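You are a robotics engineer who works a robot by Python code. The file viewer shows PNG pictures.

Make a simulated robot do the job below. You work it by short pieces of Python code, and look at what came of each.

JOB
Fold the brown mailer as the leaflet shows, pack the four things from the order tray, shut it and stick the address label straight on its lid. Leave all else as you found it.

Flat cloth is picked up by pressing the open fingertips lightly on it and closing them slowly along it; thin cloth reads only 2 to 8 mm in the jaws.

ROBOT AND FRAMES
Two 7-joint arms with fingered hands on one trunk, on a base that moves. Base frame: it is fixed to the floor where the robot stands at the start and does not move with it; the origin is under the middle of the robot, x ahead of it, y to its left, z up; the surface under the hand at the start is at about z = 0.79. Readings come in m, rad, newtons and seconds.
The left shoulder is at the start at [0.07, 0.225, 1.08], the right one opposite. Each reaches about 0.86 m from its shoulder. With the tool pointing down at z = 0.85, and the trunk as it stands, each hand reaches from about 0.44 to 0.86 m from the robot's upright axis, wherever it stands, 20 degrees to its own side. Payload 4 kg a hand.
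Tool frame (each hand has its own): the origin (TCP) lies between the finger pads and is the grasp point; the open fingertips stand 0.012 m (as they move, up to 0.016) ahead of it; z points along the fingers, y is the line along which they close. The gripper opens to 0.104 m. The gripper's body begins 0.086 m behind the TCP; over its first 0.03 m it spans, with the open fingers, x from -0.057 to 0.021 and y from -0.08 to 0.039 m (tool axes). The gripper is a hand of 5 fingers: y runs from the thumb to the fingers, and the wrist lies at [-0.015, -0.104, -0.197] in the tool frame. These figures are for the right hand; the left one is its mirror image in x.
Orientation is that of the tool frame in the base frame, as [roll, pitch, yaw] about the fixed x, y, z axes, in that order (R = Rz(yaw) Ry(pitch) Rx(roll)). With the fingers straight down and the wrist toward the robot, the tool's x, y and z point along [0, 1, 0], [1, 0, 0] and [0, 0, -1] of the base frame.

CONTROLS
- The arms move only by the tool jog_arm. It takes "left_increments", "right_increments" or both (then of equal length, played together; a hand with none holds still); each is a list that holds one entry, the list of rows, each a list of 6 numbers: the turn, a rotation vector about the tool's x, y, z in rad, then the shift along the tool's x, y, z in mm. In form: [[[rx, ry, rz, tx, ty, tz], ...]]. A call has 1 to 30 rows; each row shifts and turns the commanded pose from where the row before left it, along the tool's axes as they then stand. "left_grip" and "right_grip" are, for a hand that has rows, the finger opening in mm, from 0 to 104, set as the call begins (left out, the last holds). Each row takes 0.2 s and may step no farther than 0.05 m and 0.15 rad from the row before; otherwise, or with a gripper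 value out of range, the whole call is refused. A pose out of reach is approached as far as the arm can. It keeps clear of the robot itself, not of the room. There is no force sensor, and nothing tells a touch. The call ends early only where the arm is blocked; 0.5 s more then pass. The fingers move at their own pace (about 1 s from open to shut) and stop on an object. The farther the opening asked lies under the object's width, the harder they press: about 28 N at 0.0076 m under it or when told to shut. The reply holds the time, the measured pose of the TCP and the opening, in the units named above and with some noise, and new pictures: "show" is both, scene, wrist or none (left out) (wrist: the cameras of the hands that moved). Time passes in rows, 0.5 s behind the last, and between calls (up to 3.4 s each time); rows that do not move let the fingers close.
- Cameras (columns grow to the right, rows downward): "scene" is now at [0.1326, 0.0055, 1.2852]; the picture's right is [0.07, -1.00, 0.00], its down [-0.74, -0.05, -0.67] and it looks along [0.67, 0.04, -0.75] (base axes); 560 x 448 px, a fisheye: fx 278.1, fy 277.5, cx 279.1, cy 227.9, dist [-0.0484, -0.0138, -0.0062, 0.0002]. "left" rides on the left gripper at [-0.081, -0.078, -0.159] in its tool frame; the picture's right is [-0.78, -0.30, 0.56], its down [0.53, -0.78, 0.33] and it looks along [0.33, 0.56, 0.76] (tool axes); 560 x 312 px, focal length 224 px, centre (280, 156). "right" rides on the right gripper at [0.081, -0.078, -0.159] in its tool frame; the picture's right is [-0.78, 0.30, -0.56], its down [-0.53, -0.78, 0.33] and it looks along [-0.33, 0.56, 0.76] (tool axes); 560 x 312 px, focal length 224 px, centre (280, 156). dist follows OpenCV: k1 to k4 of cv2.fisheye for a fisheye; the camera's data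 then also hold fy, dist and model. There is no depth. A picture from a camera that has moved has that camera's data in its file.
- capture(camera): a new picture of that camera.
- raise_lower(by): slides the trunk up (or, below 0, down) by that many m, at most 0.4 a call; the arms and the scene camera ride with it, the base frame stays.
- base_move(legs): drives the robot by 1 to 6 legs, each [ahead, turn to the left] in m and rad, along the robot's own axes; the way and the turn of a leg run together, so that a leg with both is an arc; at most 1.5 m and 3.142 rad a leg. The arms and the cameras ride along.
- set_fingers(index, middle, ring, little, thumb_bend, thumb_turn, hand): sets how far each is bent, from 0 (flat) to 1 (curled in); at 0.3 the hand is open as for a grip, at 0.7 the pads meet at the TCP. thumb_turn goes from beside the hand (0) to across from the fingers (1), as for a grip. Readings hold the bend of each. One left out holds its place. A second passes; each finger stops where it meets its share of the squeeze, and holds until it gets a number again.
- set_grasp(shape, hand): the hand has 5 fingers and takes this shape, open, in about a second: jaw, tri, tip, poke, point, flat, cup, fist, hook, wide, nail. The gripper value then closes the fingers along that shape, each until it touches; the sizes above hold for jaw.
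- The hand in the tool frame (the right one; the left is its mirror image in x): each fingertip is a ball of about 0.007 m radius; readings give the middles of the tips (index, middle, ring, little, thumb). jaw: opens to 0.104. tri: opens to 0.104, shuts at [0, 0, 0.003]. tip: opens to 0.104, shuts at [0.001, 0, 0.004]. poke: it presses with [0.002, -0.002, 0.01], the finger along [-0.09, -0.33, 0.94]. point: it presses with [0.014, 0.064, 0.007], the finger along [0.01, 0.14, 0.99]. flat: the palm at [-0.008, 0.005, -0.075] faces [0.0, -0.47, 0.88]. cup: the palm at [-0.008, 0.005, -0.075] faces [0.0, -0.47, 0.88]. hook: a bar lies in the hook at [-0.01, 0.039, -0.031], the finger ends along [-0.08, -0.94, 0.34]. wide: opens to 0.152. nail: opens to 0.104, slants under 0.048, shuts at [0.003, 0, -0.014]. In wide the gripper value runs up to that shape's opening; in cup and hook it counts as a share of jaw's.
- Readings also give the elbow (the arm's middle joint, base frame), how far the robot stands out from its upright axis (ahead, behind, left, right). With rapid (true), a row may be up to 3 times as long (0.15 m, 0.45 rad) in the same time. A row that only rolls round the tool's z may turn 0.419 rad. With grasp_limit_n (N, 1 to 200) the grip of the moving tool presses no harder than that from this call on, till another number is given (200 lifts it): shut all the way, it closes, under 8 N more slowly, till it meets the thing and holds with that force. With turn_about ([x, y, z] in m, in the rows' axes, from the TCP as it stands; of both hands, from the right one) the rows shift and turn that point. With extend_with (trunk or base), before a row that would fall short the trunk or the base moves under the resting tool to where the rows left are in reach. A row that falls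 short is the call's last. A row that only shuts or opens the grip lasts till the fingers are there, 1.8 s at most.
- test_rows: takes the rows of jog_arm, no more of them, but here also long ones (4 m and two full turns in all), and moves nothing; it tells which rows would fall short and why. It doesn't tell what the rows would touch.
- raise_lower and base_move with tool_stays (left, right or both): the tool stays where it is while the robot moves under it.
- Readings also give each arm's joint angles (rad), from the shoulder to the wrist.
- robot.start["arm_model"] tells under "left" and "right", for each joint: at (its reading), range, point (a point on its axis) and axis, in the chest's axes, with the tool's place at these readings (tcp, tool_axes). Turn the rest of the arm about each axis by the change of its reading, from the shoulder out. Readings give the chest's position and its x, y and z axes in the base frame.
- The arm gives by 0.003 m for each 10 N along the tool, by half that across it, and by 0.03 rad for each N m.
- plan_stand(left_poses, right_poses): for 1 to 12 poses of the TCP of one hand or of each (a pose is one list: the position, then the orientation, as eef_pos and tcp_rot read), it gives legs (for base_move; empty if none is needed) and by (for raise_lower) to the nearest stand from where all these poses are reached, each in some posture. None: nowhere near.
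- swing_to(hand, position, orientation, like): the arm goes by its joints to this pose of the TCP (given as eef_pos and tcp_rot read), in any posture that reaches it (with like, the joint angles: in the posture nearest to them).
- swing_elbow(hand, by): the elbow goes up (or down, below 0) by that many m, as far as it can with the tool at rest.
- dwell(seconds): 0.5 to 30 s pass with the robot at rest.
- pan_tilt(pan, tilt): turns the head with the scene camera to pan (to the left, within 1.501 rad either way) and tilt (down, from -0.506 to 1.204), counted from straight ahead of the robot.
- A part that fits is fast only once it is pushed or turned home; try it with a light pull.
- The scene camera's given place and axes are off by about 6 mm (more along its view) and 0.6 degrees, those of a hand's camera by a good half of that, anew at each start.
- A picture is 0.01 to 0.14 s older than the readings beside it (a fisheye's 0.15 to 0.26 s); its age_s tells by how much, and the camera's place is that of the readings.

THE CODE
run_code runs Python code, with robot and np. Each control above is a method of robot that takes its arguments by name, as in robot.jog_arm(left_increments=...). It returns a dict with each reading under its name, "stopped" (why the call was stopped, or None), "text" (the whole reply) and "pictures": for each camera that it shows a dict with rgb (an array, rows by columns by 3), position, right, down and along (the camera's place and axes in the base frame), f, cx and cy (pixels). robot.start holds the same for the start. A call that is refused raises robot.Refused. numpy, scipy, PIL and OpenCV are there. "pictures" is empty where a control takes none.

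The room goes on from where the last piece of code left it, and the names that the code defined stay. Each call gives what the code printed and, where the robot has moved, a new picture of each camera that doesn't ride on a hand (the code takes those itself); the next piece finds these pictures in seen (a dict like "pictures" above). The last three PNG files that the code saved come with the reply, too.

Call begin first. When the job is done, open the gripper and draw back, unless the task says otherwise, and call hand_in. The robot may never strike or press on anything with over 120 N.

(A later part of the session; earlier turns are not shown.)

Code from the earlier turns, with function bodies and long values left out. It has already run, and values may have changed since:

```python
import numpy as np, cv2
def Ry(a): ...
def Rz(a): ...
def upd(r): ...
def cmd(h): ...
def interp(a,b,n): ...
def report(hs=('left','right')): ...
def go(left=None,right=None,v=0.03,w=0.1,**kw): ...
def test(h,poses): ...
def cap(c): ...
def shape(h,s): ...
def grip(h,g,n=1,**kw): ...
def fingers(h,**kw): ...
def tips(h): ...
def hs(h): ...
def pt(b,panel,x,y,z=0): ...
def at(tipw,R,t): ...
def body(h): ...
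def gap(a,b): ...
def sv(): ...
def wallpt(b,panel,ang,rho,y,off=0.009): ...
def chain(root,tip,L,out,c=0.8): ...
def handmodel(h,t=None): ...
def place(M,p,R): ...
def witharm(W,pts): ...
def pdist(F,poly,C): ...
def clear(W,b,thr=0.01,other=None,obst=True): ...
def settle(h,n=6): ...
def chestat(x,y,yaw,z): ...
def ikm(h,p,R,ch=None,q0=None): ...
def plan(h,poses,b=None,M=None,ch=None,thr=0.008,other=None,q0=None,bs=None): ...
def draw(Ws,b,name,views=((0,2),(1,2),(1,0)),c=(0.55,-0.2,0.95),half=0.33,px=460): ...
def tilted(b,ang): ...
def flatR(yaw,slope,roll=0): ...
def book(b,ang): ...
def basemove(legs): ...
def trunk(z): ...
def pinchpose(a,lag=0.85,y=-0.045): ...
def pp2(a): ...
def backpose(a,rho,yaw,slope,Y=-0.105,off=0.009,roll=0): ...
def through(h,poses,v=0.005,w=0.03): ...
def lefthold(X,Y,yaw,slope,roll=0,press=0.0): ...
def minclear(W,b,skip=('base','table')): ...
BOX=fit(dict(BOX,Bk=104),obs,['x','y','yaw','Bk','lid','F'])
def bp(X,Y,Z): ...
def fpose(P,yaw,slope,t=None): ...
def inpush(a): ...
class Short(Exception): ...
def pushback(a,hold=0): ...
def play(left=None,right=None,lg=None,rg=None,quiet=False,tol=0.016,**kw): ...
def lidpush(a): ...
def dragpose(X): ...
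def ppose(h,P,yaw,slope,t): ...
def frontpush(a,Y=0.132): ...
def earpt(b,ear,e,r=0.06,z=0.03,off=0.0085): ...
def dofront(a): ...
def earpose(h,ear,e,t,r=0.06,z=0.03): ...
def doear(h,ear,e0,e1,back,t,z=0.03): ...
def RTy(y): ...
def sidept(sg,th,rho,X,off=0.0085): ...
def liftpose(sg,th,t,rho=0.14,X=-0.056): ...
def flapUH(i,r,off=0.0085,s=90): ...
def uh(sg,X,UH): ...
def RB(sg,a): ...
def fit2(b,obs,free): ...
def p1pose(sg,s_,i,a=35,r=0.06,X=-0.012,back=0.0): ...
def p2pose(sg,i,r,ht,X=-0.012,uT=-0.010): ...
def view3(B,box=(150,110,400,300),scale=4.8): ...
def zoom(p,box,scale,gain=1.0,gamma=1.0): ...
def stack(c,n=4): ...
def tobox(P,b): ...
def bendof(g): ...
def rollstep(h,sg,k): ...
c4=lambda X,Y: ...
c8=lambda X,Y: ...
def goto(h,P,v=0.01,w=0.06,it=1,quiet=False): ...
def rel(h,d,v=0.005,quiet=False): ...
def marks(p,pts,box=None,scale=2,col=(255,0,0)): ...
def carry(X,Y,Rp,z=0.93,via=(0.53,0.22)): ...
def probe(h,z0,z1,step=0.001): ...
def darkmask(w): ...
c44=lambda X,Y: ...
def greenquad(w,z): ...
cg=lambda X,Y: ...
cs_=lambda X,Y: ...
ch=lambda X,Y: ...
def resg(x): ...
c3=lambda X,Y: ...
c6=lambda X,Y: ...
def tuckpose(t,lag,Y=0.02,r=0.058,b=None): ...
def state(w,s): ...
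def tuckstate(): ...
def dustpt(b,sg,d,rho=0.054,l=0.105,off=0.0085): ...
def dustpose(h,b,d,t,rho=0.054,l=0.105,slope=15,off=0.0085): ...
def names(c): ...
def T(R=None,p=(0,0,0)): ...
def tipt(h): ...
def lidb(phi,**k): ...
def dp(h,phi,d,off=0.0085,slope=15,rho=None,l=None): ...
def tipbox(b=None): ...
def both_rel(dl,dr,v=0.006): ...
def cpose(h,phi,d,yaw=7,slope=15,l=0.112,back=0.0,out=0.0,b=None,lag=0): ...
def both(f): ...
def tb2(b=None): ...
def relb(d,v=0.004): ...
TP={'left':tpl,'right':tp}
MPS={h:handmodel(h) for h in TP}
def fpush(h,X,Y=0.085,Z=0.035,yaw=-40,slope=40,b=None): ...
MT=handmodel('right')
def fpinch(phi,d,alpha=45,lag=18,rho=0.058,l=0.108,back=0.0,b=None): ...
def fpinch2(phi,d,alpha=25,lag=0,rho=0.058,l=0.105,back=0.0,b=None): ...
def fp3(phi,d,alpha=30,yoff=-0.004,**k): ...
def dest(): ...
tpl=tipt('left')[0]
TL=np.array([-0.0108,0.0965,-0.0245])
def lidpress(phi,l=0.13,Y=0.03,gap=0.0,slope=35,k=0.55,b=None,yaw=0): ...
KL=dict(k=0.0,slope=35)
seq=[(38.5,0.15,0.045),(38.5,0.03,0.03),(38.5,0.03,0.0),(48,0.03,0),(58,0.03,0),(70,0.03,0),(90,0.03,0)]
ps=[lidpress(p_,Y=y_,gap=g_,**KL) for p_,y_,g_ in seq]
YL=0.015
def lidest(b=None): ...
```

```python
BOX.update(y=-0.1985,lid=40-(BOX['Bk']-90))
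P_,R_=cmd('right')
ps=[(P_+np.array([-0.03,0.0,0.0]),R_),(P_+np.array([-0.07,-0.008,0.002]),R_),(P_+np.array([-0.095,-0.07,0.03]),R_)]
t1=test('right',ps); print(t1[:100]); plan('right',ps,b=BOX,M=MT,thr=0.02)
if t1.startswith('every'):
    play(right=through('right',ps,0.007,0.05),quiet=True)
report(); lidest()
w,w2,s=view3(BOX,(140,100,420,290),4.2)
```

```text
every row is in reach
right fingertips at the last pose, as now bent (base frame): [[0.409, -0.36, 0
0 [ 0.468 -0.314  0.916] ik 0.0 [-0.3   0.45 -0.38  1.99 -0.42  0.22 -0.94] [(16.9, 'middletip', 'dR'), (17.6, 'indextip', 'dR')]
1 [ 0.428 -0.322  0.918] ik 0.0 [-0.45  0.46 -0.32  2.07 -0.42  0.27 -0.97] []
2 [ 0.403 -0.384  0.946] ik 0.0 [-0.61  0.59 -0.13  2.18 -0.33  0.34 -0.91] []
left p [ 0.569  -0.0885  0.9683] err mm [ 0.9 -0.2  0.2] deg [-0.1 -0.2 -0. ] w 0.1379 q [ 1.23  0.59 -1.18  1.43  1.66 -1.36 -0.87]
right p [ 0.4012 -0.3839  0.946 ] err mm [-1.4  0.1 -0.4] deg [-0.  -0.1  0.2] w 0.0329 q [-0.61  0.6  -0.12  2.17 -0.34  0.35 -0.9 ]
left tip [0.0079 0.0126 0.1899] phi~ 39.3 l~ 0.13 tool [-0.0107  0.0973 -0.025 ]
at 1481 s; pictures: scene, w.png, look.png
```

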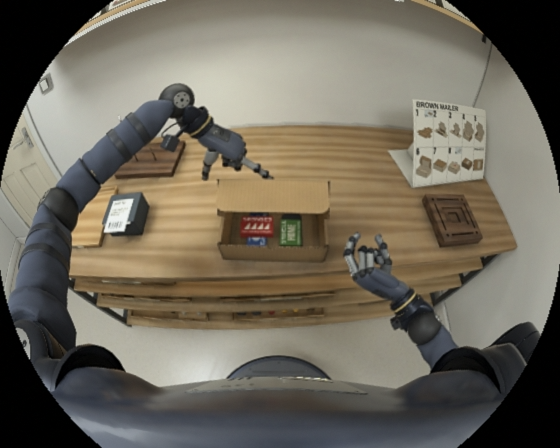

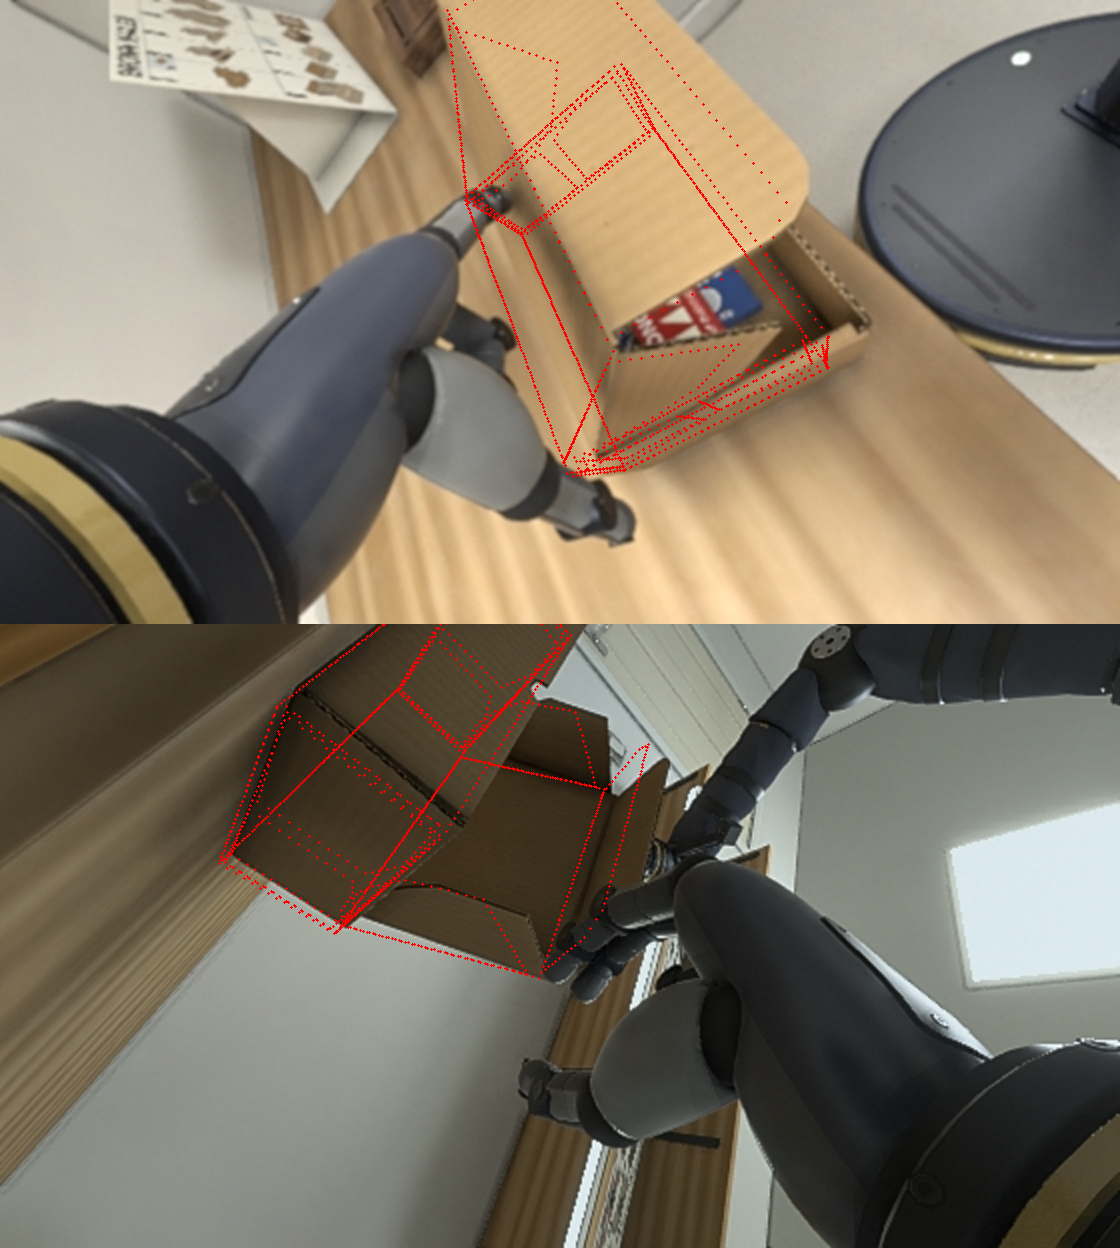

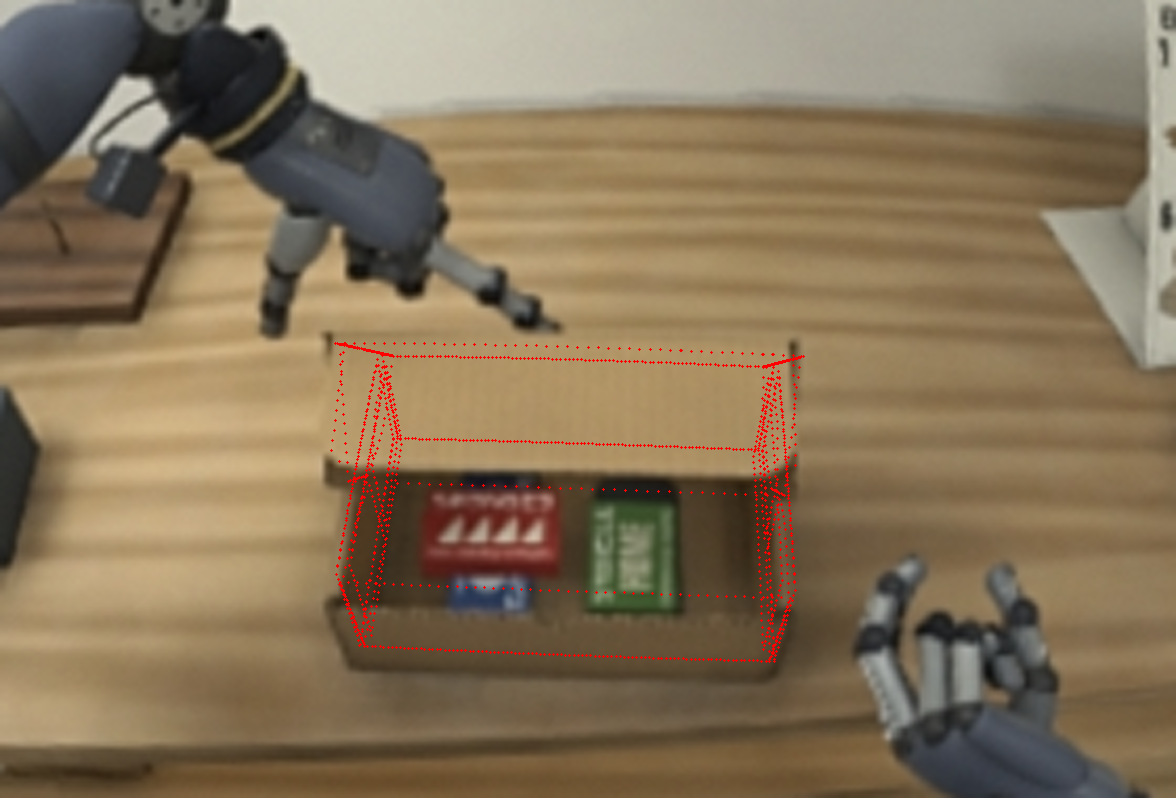

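```python
s0=cap('scene'); upd(robot.dwell(seconds=1.0)); s1=cap('scene')
import cv2
def shift(a,b_,box):
    g=lambda p:cv2.cvtColor(p['rgb'],cv2.COLOR_RGB2GRAY).astype(np.float32)[box[1]:box[3],box[0]:box[2]]
    return np.round(cv2.phaseCorrelate(g(a),g(b_))[0],2)
print('box shift',shift(s0,s1,(225,212,325,262)),'ref',shift(s0,s1,(410,190,490,250)),'vs earlier',shift(s,s1,(225,212,325,262)),shift(s,s1,(410,190,490,250)))
BT=lidb(31.5); BT.update(x=0.5235,y=-0.194,yaw=-4.5)
lidest(BT)
w,w2,s=view3(BT,(140,100,420,290),4.2)
```

```text
box shift [-0.03 -0.02] ref [ 0.07 -0.  ] vs earlier [-0.04 -0.01] [-0.02 -0.01]
left tip [0.0256 0.0101 0.1893] phi~ 32.8 l~ 0.12 tool [-0.0107  0.0973 -0.025 ]
at 1482 s; pictures: scene, w.png, look.png
```

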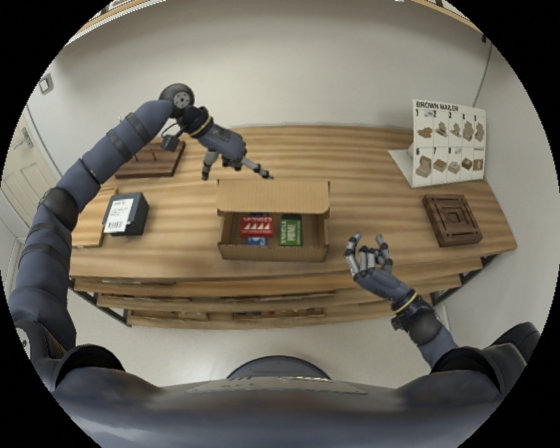

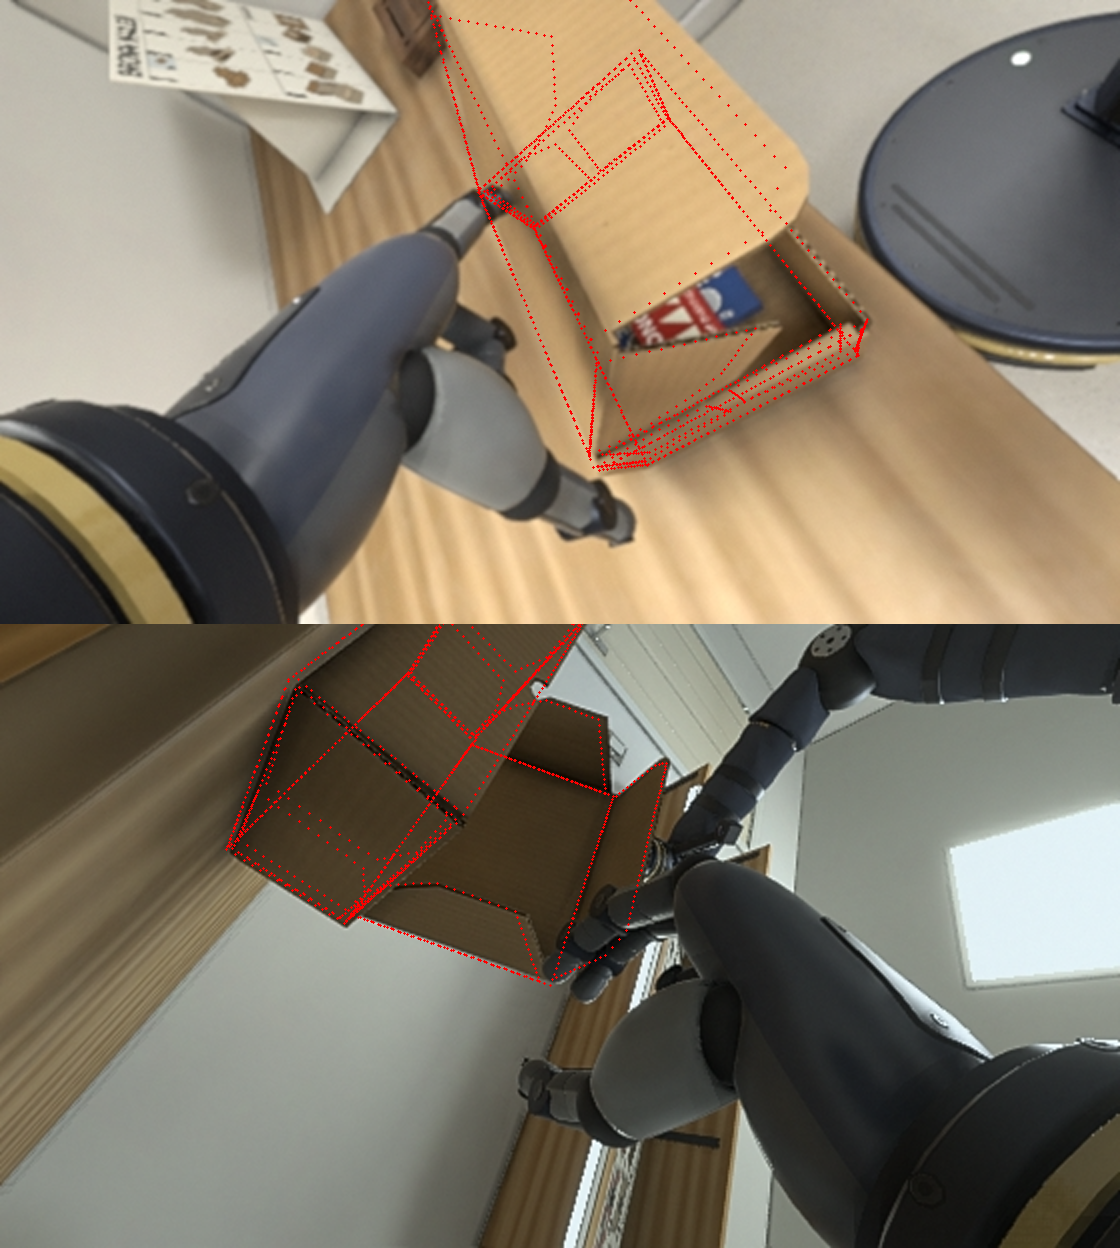

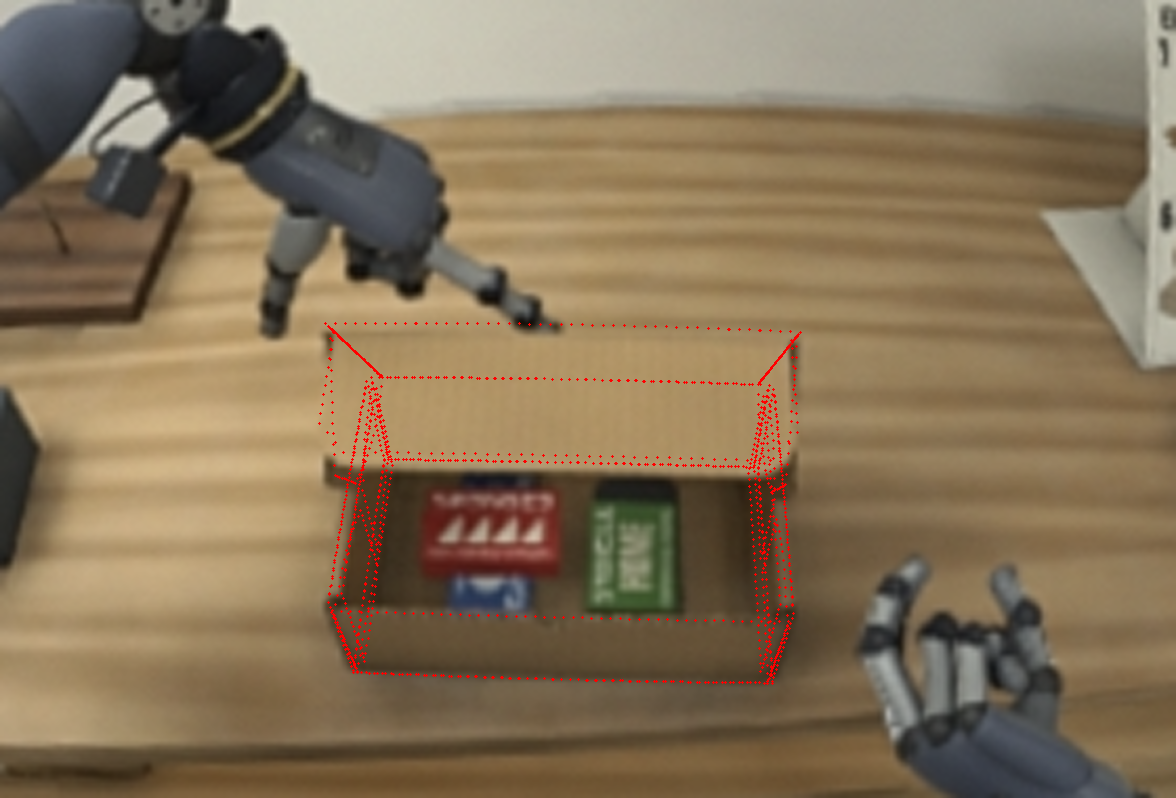

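```python
BOX.update(x=0.5245,y=-0.194,yaw=-4.5,lid=33-(BOX['Bk']-90))
shape('right','jaw'); shape('right','point'); upd(robot.dwell(seconds=1)); fingers('right',index=0.0); settle('right')
tp=tipt('right')[0]; TP['right']=tp; MPS['right']=handmodel('right'); print(tp)
def rpose(Pw,yaw=-45,slope=25): return ppose('right',Pw,yaw,slope,TP['right'])
def tuckpush(phi,t,r=0.045,Y=-0.005,gap=0.0,b=None,**k):
    b=dict(b or BOX,tuck=t); b['lid']=phi-(b['Bk']-90)
    return rpose(pt(b,'tuck',r,Y,-0.0085-gap),**k)
fw=lambda X,Y=-0.005,Z=0.04: rpose(pt(BOX,'base',X,Y,Z))
ps=[fw(-0.13,-0.14,0.11),fw(-0.125,-0.04,0.05),fw(-0.11),fw(-0.092)]
print(test('right',ps)[:200]); plan('right',interp(cmd('right'),ps[0],3)+ps[1:]+[ps[-1]],bs=[BOX]*6+[lidb(58)],M=MPS['right'],thr=0.02)
seq=[(58,64,0.03),(58,64,0),(58,85,0),(58,105,0),(68,101,0)]
ps2=[fw(-0.145,Z=0.06),fw(-0.145,Z=0.15)]+[tuckpush(p_,t_,gap=g_) for p_,t_,g_ in seq]
print(test('right',ps+ps2)[:200]); plan('right',ps2,bs=[lidb(58)]*2+[lidb(p_,tuck=t_) for p_,t_,g_ in seq],M=MPS['right'],thr=0.02)
```

```text
[ 0.0088  0.0727 -0.0036]
right hand would fall short: row 1, 2 (row 1: joint 4 at its end (1 is at the shoulder); short by 0.046 m and 0.96 rad; another posture of the arm reaches the last pose; with extend_with the robot loo
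0 [ 0.38  -0.382  0.929] ik 0.0 [-0.66  0.69 -0.18  2.45 -0.13 -0.26 -0.62] []
1 [ 0.357 -0.379  0.912] ik 0.025 [-0.47  0.72 -0.16  2.48  0.38 -0.77 -0.46] []
2 [ 0.335 -0.377  0.894] ik 0.0 [-0.25  0.73 -0.1   2.48  0.79 -1.26 -0.09] []
3 [ 0.347 -0.278  0.834] ik 0.0 [-0.13  0.46 -0.5   2.33  0.38 -1.26 -0.03] []
4 [ 0.365 -0.244  0.824] ik 0.0 [-0.06  0.36 -0.57  2.23  0.3  -1.27 -0.03] [(17.5, 'indextip', 'F'), (18.5, 'index', 'F')]
5 [ 0.383 -0.245  0.824] ik 0.0 [-0.01  0.35 -0.56  2.19  0.34 -1.27 -0.04] [(-0.4, 'indextip', 'F'), (0.5, 'index', 'F'), (8.2, 'little', 'F'), (13.5, 'ring', 'F'), (19.8, 'middle', 'F')]
6 [ 0.383 -0.245  0.824] ik 0.0 [-0.01  0.35 -0.56  2.19  0.34 -1.27 -0.04] [(-9.9, 'palm', 'tuck'), (-0.4, 'indextip', 'F'), (0.5, 'index', 'F'), (2.2, 'middle', 'tuck'), (5.6, 'ring', 'tuck'), (5.7, 'little', 'tuck'), (6.8, 'index', 'tuck')]
right hand would fall short: row 1, 2, 6 (row 1: joint 4 at its end (1 is at the shoulder); short by 0.046 m and 0.96 rad; another posture of the arm reaches the last pose; with extend_with the robot 
0 [ 0.33  -0.241  0.844] ik 0.0 [-0.29  0.08 -0.4   2.37  0.2  -1.41 -0.33] []
1 [ 0.33  -0.241  0.934] ik 0.016 [ 0.47  0.62 -0.95  2.48  0.5  -1.49  0.55] []
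2 [ 0.366 -0.244  0.961] ik 0.0 [ 0.57  0.61 -0.87  2.47  0.61 -1.54  0.54] []
3 [ 0.382 -0.245  0.935] ik 0.0 [ 0.53  0.63 -0.89  2.4   0.58 -1.44  0.49] [(0.0, 'indextip', 'tuck'), (7.7, 'index', 'tuck')]
4 [ 0.391 -0.246  0.921] ik 0.0 [ 0.51  0.63 -0.9   2.35  0.56 -1.39  0.47] [(0.0, 'indextip', 'tuck'), (6.1, 'index', 'tuck')]
5 [ 0.403 -0.247  0.911] ik 0.0 [ 0.51  0.63 -0.9   2.3   0.57 -1.34  0.44] [(0.0, 'indextip', 'tuck'), (3.7, 'index', 'tuck')]
6 [ 0.395 -0.246  0.885] ik 0.0 [ 0.45  0.65 -0.93  2.28  0.5  -1.28  0.43] [(0.0, 'indextip', 'tuck'), (2.9, 'index', 'tuck'), (10.2, 'indextip', 'F'), (17.6, 'index', 'F'), (19.0, 'little', 'lid'), (19.0, 'little', 'tuck'), (19.7, 'index', 'lid')]
at 1488 s; pictures: scene
```

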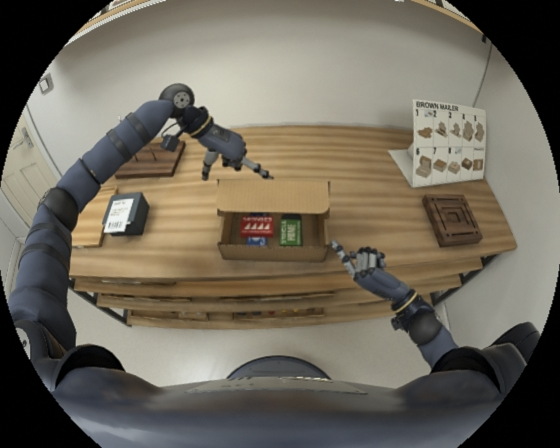

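```python
fingers('right',index=0.0); settle('right'); upd(robot.dwell(seconds=0.5))
tp=tipt('right')[0]; print(tp)
if tp[1]<0.09:
    fingers('right',index=0.15); fingers('right',index=0.0); settle('right'); tp=tipt('right')[0]; print(tp)
TP['right']=tp; MPS['right']=handmodel('right')
KR=dict(yaw=-35,slope=25)
tgt=tuckpush(33,64,r=0.04,gap=0.03,**KR)
P_,R_=cmd('right')
RR=[p[1] for p in interp((P_,R_),tgt,4)]
ps=[(np.array([0.42,-0.43,0.985]),R_),(np.array([0.445,-0.43,1.01]),RR[0]),(np.array([0.455,-0.42,1.025]),RR[1]),(np.array([0.45,-0.39,1.03]),RR[2]),(tgt[0]+np.array([0.0,-0.07,0.01]),tgt[1]),tgt]
seq=[(33,64,0),(33,88,0),(45,88,0),(57,90,0),(57,105,0),(68,101,0)]
ps2=[tuckpush(p_,t_,r=0.042,gap=g_,**KR) for p_,t_,g_ in seq]
print(test('right',ps+ps2)[:200]); plan('right',ps+ps2,bs=[BOX]*len(ps)+[lidb(p_,tuck=t_) for p_,t_,g_ in seq],M=MPS['right'],thr=0.02)
```

```text
[ 0.01    0.0736 -0.0042]
[ 0.0086  0.0728 -0.0043]
every row is in reach
right fingertips at the last pose, as now bent (base frame): [[0.444, -0.192, 0.895], [0.406, -0.268, 0.945], [0.416, -0.28, 0.949], [0.425, -0.288, 0.953], [0.41, -0.22, 0.916]]
0 [ 0.42  -0.43   0.985] ik 0.0 [-0.63  0.73  0.02  2.22 -0.26  0.33 -0.79] []
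1 [ 0.445 -0.43   1.01 ] ik 0.0 [-0.49  1.05 -0.02  2.43  0.01 -0.23 -0.44] []
2 [ 0.455 -0.42   1.025] ik 0.0 [ 0.03  1.27 -0.29  2.48  0.54 -0.64 -0.23] []
3 [ 0.45 -0.39  1.03] ik 0.0 [ 0.51  1.09 -0.48  2.4   1.01 -1.09 -0.16] []
4 [ 0.438 -0.327  1.043] ik 0.0 [ 0.78  0.8  -0.58  2.25  1.22 -1.46  0.14] []
5 [ 0.438 -0.257  1.033] ik 0.0 [ 0.85  0.6  -0.74  2.24  1.04 -1.51  0.29] []
6 [ 0.439 -0.257  1.003] ik 0.0 [ 0.78  0.62 -0.77  2.22  0.98 -1.45  0.25] [(0.0, 'indextip', 'tuck'), (8.3, 'index', 'tuck')]
7 [ 0.442 -0.257  0.986] ik 0.0 [ 0.74  0.63 -0.79  2.21  0.95 -1.4   0.23] [(-0.0, 'indextip', 'tuck'), (7.6, 'index', 'tuck')]
8 [ 0.42  -0.255  0.957] ik 0.0 [ 0.65  0.66 -0.82  2.26  0.87 -1.35  0.24] [(-0.0, 'indextip', 'tuck'), (6.7, 'index', 'tuck')]
9 [ 0.406 -0.254  0.923] ik 0.0 [ 0.55  0.68 -0.86  2.27  0.78 -1.28  0.24] [(-0.0, 'indextip', 'tuck'), (5.3, 'index', 'tuck'), (19.3, 'little', 'tuck')]
10 [ 0.415 -0.255  0.916] ik 0.0 [ 0.56  0.68 -0.86  2.23  0.78 -1.26  0.21] [(0.0, 'indextip', 'tuck'), (3.3, 'index', 'tuck'), (10.8, 'little', 'tuck'), (11.0, 'little', 'lid'), (16.7, 'ring', 'tuck'), (17.7, 'ring', 'lid'), (19.1, 'index', 'lid')]
11 [ 0.406 -0.254  0.887] ik 0.0 [ 0.49  0.69 -0.89  2.22  0.71 -1.19  0.2 ] [(0.0, 'indextip', 'tuck'), (2.3, 'index', 'tuck'), (5.7, 'little', 'lid'), (5.7, 'little', 'tuck'), (12.4, 'ring', 'tuck'), (13.0, 'ring', 'lid'), (13.2, 'indextip', 'F')]
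at 1492 s; pictures: scene
```

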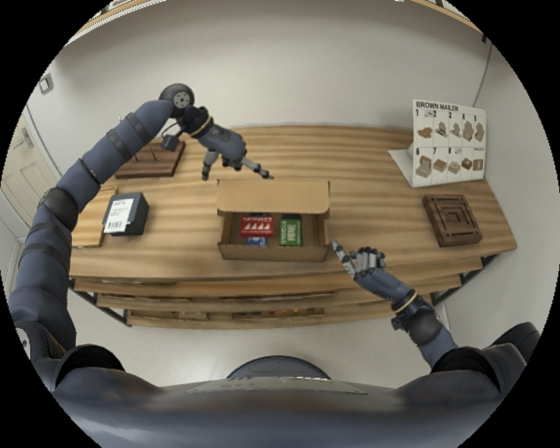

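```python
hs('right'); print([np.round(tobox(t_,BOX),3) for t_ in tips('right')]); report()
w,w2,s=view3(BOX,(200,150,450,330),4.6)
```

```text
fingers 0.0339 [0.19, 1.0, 1.0, 1.0, 0.98, 0.87] 
   [[0.0086, 0.0728, -0.0043], [-0.0106, -0.0073, -0.0587], [-0.0247, -0.0101, -0.0624], [-0.0373, -0.0101, -0.0673], [0.0176, 0.031, -0.0265]]
[array([-0.113, -0.126,  0.147]), array([-0.167, -0.208,  0.157]), array([-0.173, -0.211,  0.17 ]), array([-0.179, -0.211,  0.182]), array([-0.132, -0.168,  0.134])]
left p [ 0.5698 -0.0878  0.9677] err mm [ 1.7  0.5 -0.4] deg [-0.1 -0.2 -0. ] w 0.1379 q [ 1.23  0.59 -1.18  1.43  1.66 -1.36 -0.87]
right p [ 0.4015 -0.3837  0.946 ] err mm [-1.1  0.3 -0.4] deg [-0.   0.   0.1] w 0.0339 q [-0.61  0.59 -0.13  2.17 -0.35  0.35 -0.9 ]
at 1492 s; pictures: w.png, look.png
```

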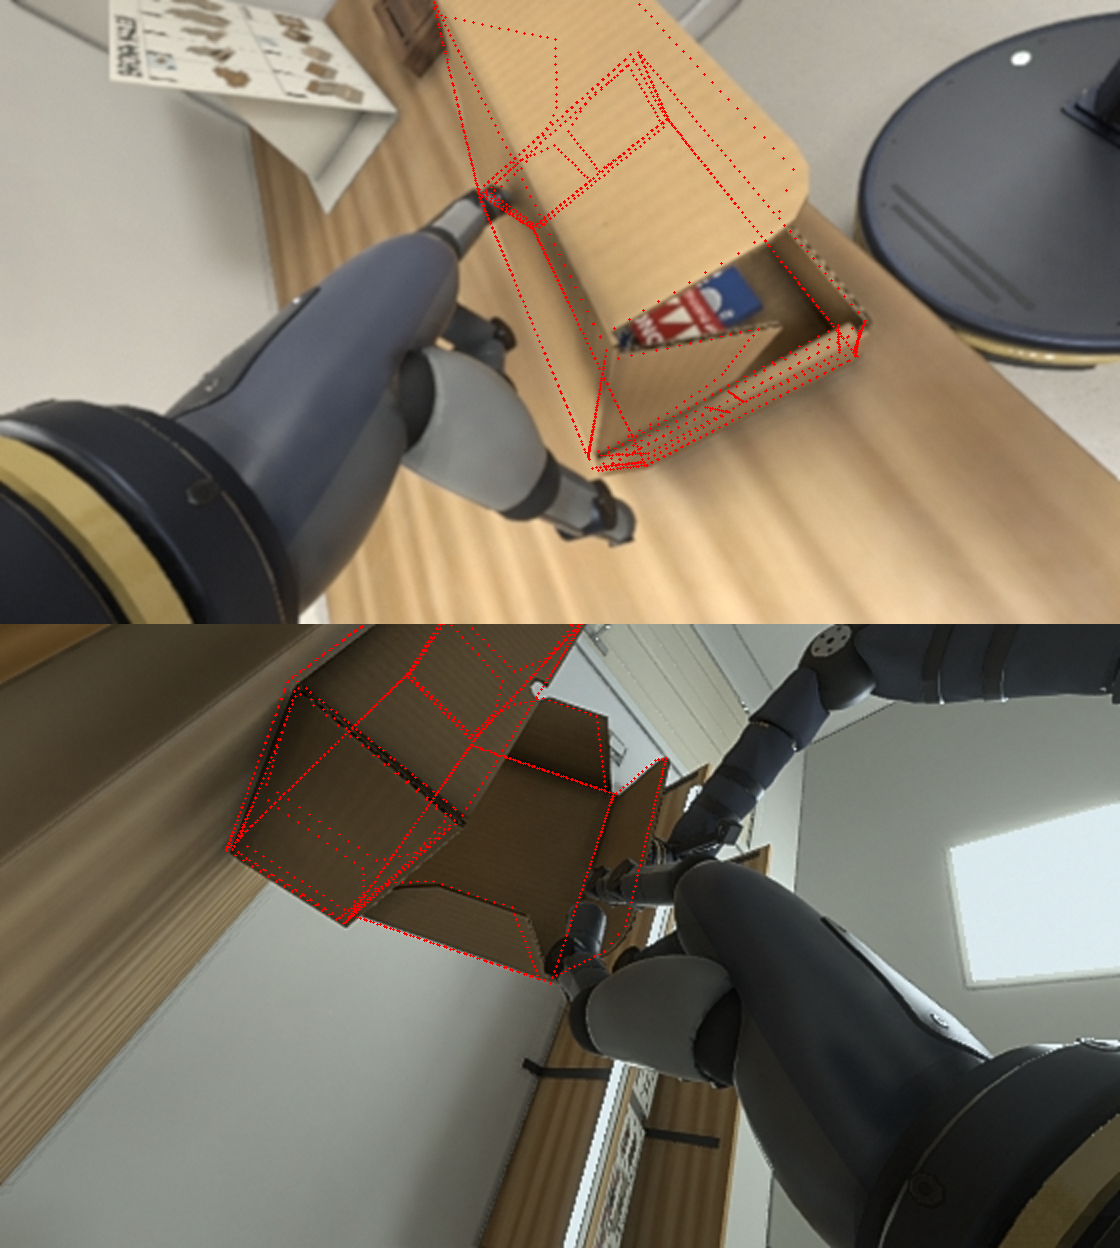

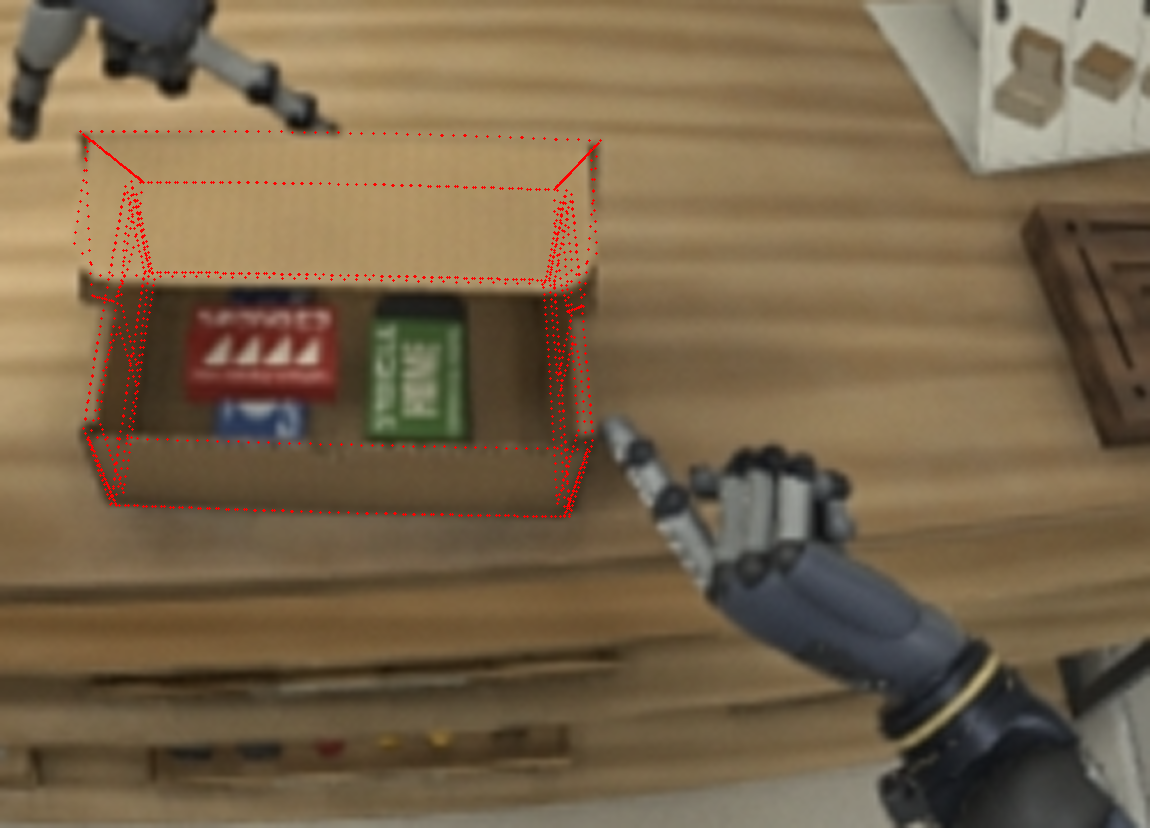

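```python
play(right=through('right',ps[:4],0.01,0.06),quiet=True)
shape('right','jaw'); grip('right',90,n=3,grasp_limit_n=200)
shape('right','point'); upd(robot.dwell(seconds=1)); hs('right'); fingers('right',index=0.02); settle('right'); hs('right')
report(); lidest()
```

```text
point 0.0 [0.29, 1.0, 1.0, 1.0, 0.98, 0.87] 
   [[0.0142, 0.0631, 0.0], [-0.0091, -0.0065, -0.0588], [-0.0246, -0.0102, -0.0613], [-0.0373, -0.0099, -0.067], [0.0169, 0.0296, -0.0265]]
fingers 0.0494 [0.02, 1.0, 1.0, 1.0, 0.98, 0.87] 
   [[0.0107, 0.0938, -0.0216], [-0.0091, -0.0065, -0.0588], [-0.0246, -0.0102, -0.0613], [-0.0373, -0.0099, -0.067], [0.0169, 0.0296, -0.0265]]
left p [ 0.5699 -0.0878  0.9677] err mm [ 1.8  0.5 -0.4] deg [-0.1 -0.2 -0. ] w 0.1379 q [ 1.23  0.59 -1.18  1.43  1.66 -1.36 -0.87]
right p [ 0.4515 -0.3901  1.03  ] err mm [ 1.5 -0.1  0. ] deg [-0.4 -0.1  0. ] w 0.0494 q [ 0.48  1.06 -0.44  2.4   1.   -1.12 -0.18]
left tip [0.0247 0.01   0.1893] phi~ 33.2 l~ 0.121 tool [-0.0107  0.0973 -0.025 ]
at 1506 s; pictures: scene
```

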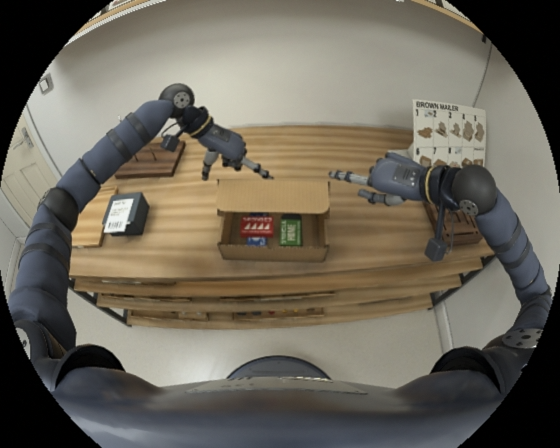

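```python
TP['right']=np.array([0.0107,0.096,-0.024]); MPS['right']=handmodel('right')
KR=dict(yaw=-40,slope=25)
tgt=tuckpush(33,64,r=0.04,gap=0.025,**KR)
ps=[(tgt[0]+np.array([0.0,-0.07,0.015]),tgt[1]),tgt]
seq=[(33,64,0),(33,88,0),(45,88,0),(57,90,0),(57,105,0),(68,101,0)]
ps2=[tuckpush(p_,t_,r=0.042,gap=g_,**KR) for p_,t_,g_ in seq]
t1=test('right',ps+ps2); print(t1[:200]); plan('right',interp(cmd('right'),ps[0],2)+ps[1:]+ps2,bs=[BOX]*3+[lidb(p_,tuck=t_) for p_,t_,g_ in seq],M=MPS['right'],thr=0.02)
def tuckest(phi,b=None):
    b=dict(b or BOX); b['lid']=phi-(b['Bk']-90); q=tobox(tips('right')[0],b); hz=tobox(pt(b,'tuck',0,0,0),b)
    v=np.array([hz[0]-q[0],q[2]-hz[2]]); r=np.hypot(*v); a=np.degrees(np.arctan2(v[0],v[1])+np.arcsin(0.0085/r))%360
    print('right tip',np.round(q,4),'t~',round(a-phi,1),'r~',round(r,3),'tool',np.round(tipt('right')[0],4)); return a-phi
if t1.startswith('every'):
    play(right=through('right',ps,0.01,0.06),quiet=True)
    go(right=tuckpush(33,64,r=0.042,gap=0.002,**KR),v=0.004)
    play(right=[tuckpush(33,t_,r=0.042,**KR) for t_ in np.linspace(64,86,8)],quiet=True)
    tuckest(lidest())
w,w2,s=view3(lidb(33,tuck=86),(140,100,420,290),4.2)
```

```text
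every row is in reach
right fingertips at the last pose, as now bent (base frame): [[0.443, -0.194, 0.892], [0.385, -0.282, 0.923], [0.395, -0.295, 0.927], [0.403, -0.304, 0.932], [0.394, -0.236, 0.89
0 [ 0.435 -0.365  1.026] ik 0.0 [ 0.58  0.95 -0.49  2.37  1.07 -1.3   0.02] []
1 [ 0.419 -0.34   1.022] ik 0.0 [ 0.64  0.86 -0.52  2.34  1.14 -1.44  0.21] []
2 [ 0.419 -0.27   1.007] ik 0.0 [ 0.71  0.65 -0.71  2.33  0.93 -1.51  0.35] []
3 [ 0.42  -0.27   0.982] ik 0.0 [ 0.65  0.66 -0.74  2.31  0.87 -1.45  0.32] [(-2.3, 'indextip', 'tuck'), (5.1, 'index', 'tuck'), (5.1, 'middle', 'tuck'), (8.2, 'ring', 'tuck'), (9.8, 'thumbtip', 'tuck'), (15.4, 'thumb', 'tuck'), (17.0, 'little', 'tuck')]
4 [ 0.423 -0.271  0.965] ik 0.0 [ 0.61  0.67 -0.75  2.29  0.84 -1.4   0.29] [(-1.5, 'indextip', 'tuck'), (6.1, 'index', 'tuck'), (18.3, 'ring', 'tuck'), (18.9, 'middle', 'tuck')]
5 [ 0.401 -0.269  0.936] ik 0.0 [ 0.51  0.7  -0.79  2.33  0.74 -1.34  0.31] [(-0.9, 'indextip', 'tuck'), (6.1, 'index', 'tuck')]
6 [ 0.387 -0.268  0.902] ik 0.0 [ 0.42  0.72 -0.83  2.33  0.65 -1.26  0.3 ] [(-0.3, 'indextip', 'tuck'), (5.8, 'index', 'tuck')]
7 [ 0.396 -0.268  0.895] ik 0.0 [ 0.42  0.71 -0.83  2.29  0.66 -1.24  0.28] [(0.5, 'indextip', 'tuck'), (5.1, 'index', 'tuck')]
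8 [ 0.386 -0.268  0.866] ik 0.0 [ 0.35  0.72 -0.86  2.26  0.59 -1.16  0.26] [(0.8, 'indextip', 'tuck'), (4.6, 'index', 'tuck'), (10.4, 'indextip', 'F'), (16.9, 'index', 'F')]
right p [ 0.4184 -0.2704  0.9838] err mm [-1.6 -0.  -0.5] deg [-0.1 -0.1 -0.1] w 0.0495 q [ 0.66  0.66 -0.74  2.32  0.87 -1.45  0.33]
left tip [0.0243 0.01   0.1895] phi~ 33.3 l~ 0.121 tool [-0.0107  0.0973 -0.025 ]
right tip [-0.0432 -0.0013  0.2095] t~ 78.1 r~ 0.04 tool [ 0.0112  0.1005 -0.03  ]
at 1513 s; pictures: scene, w.png, look.png
```

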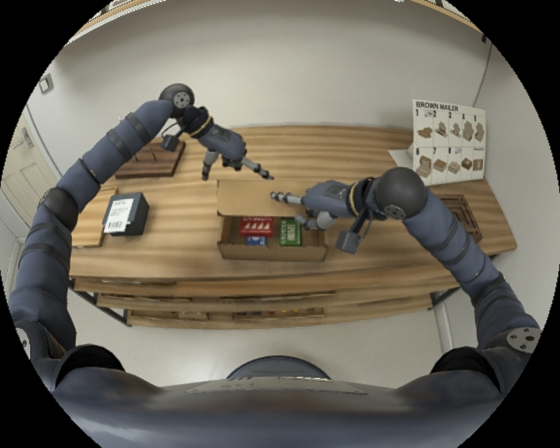

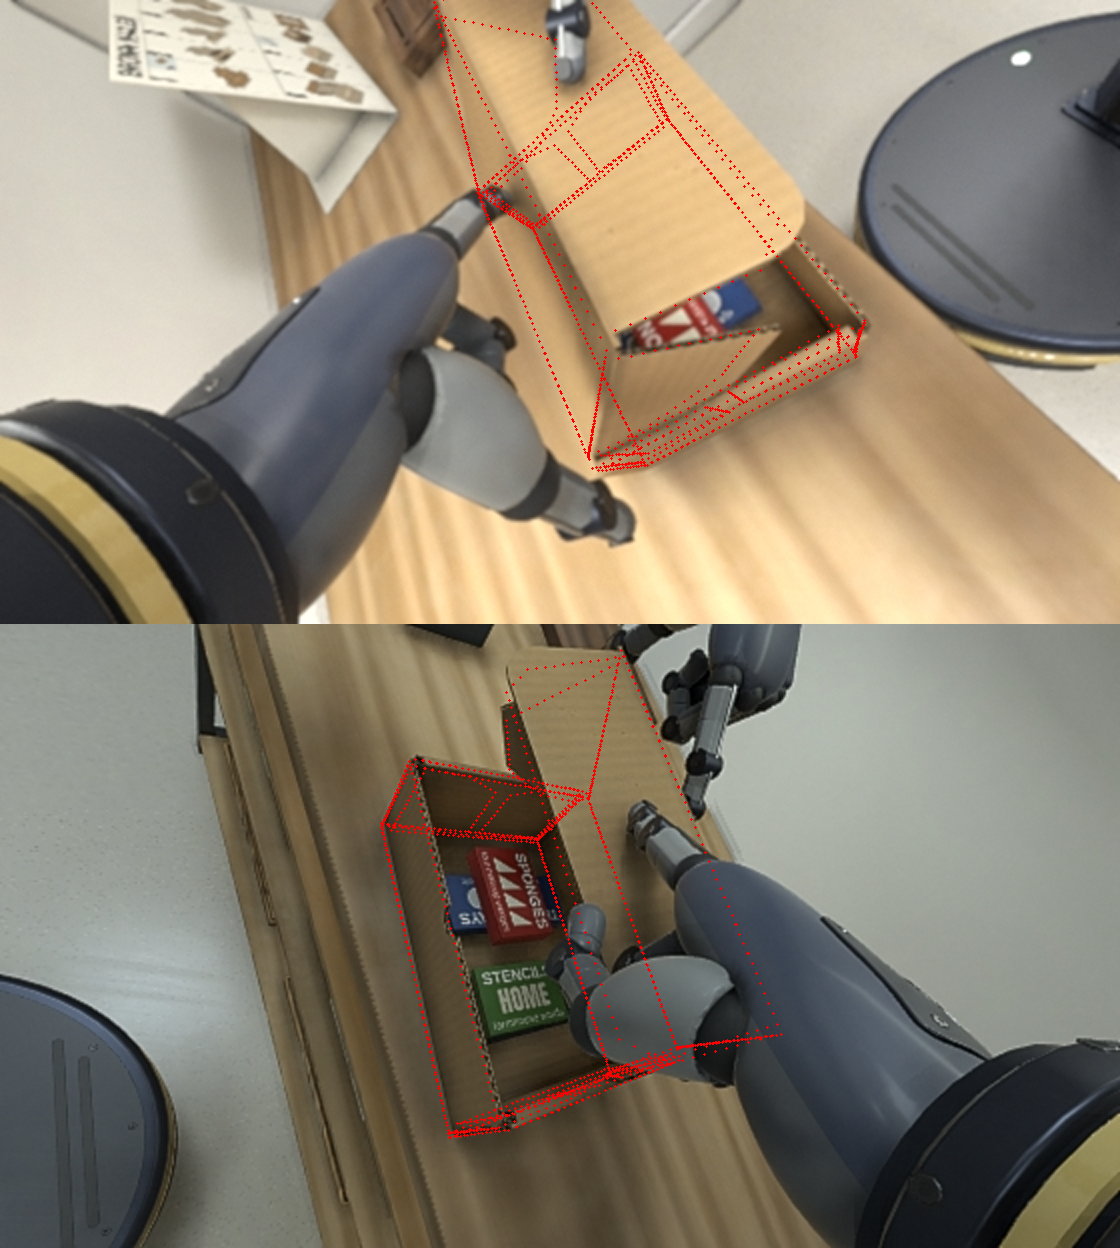

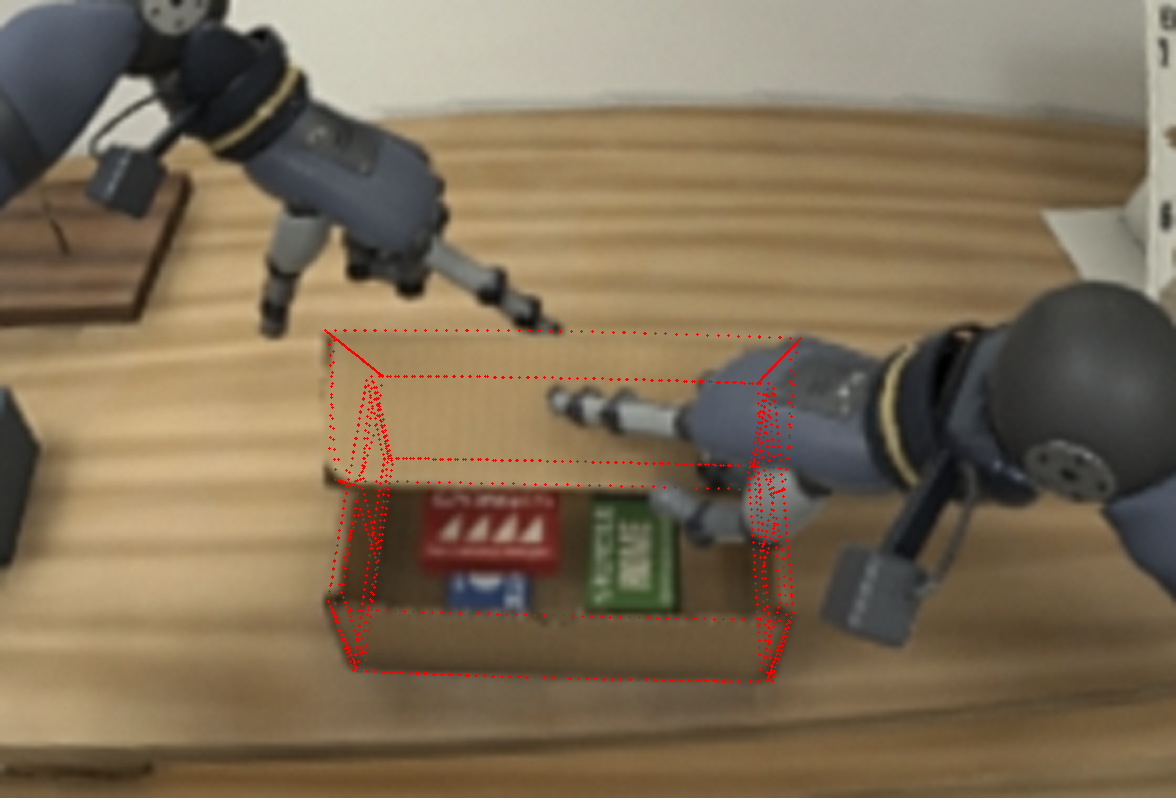

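```python
TP['right']=np.array([0.011,0.1005,-0.030])
n=10
ph=np.linspace(33.5,46,n+1)[1:]; ts=np.linspace(80,92,n); ls=np.linspace(0.121,0.124,n)
play(left=[lidpress(p_,l=l_,Y=0.012,**KL) for p_,l_ in zip(ph,ls)],right=[tuckpush(p_,t_,r=0.042,**KR) for p_,t_ in zip(ph,ts)],quiet=True)
p_=lidest(); t_=tuckest(p_)
w,w2,s=view3(lidb(p_,tuck=t_),(140,100,420,290),4.2)
```

```text
left tip [-0.0007  0.0116  0.1788] phi~ 45.4 l~ 0.127 tool [-0.0117  0.0961 -0.0257]
right tip [-0.0657 -0.0065  0.1676] t~ 92.0 r~ 0.046 tool [ 0.0111  0.1    -0.0301]
at 1517 s; pictures: scene, w.png, look.png
```

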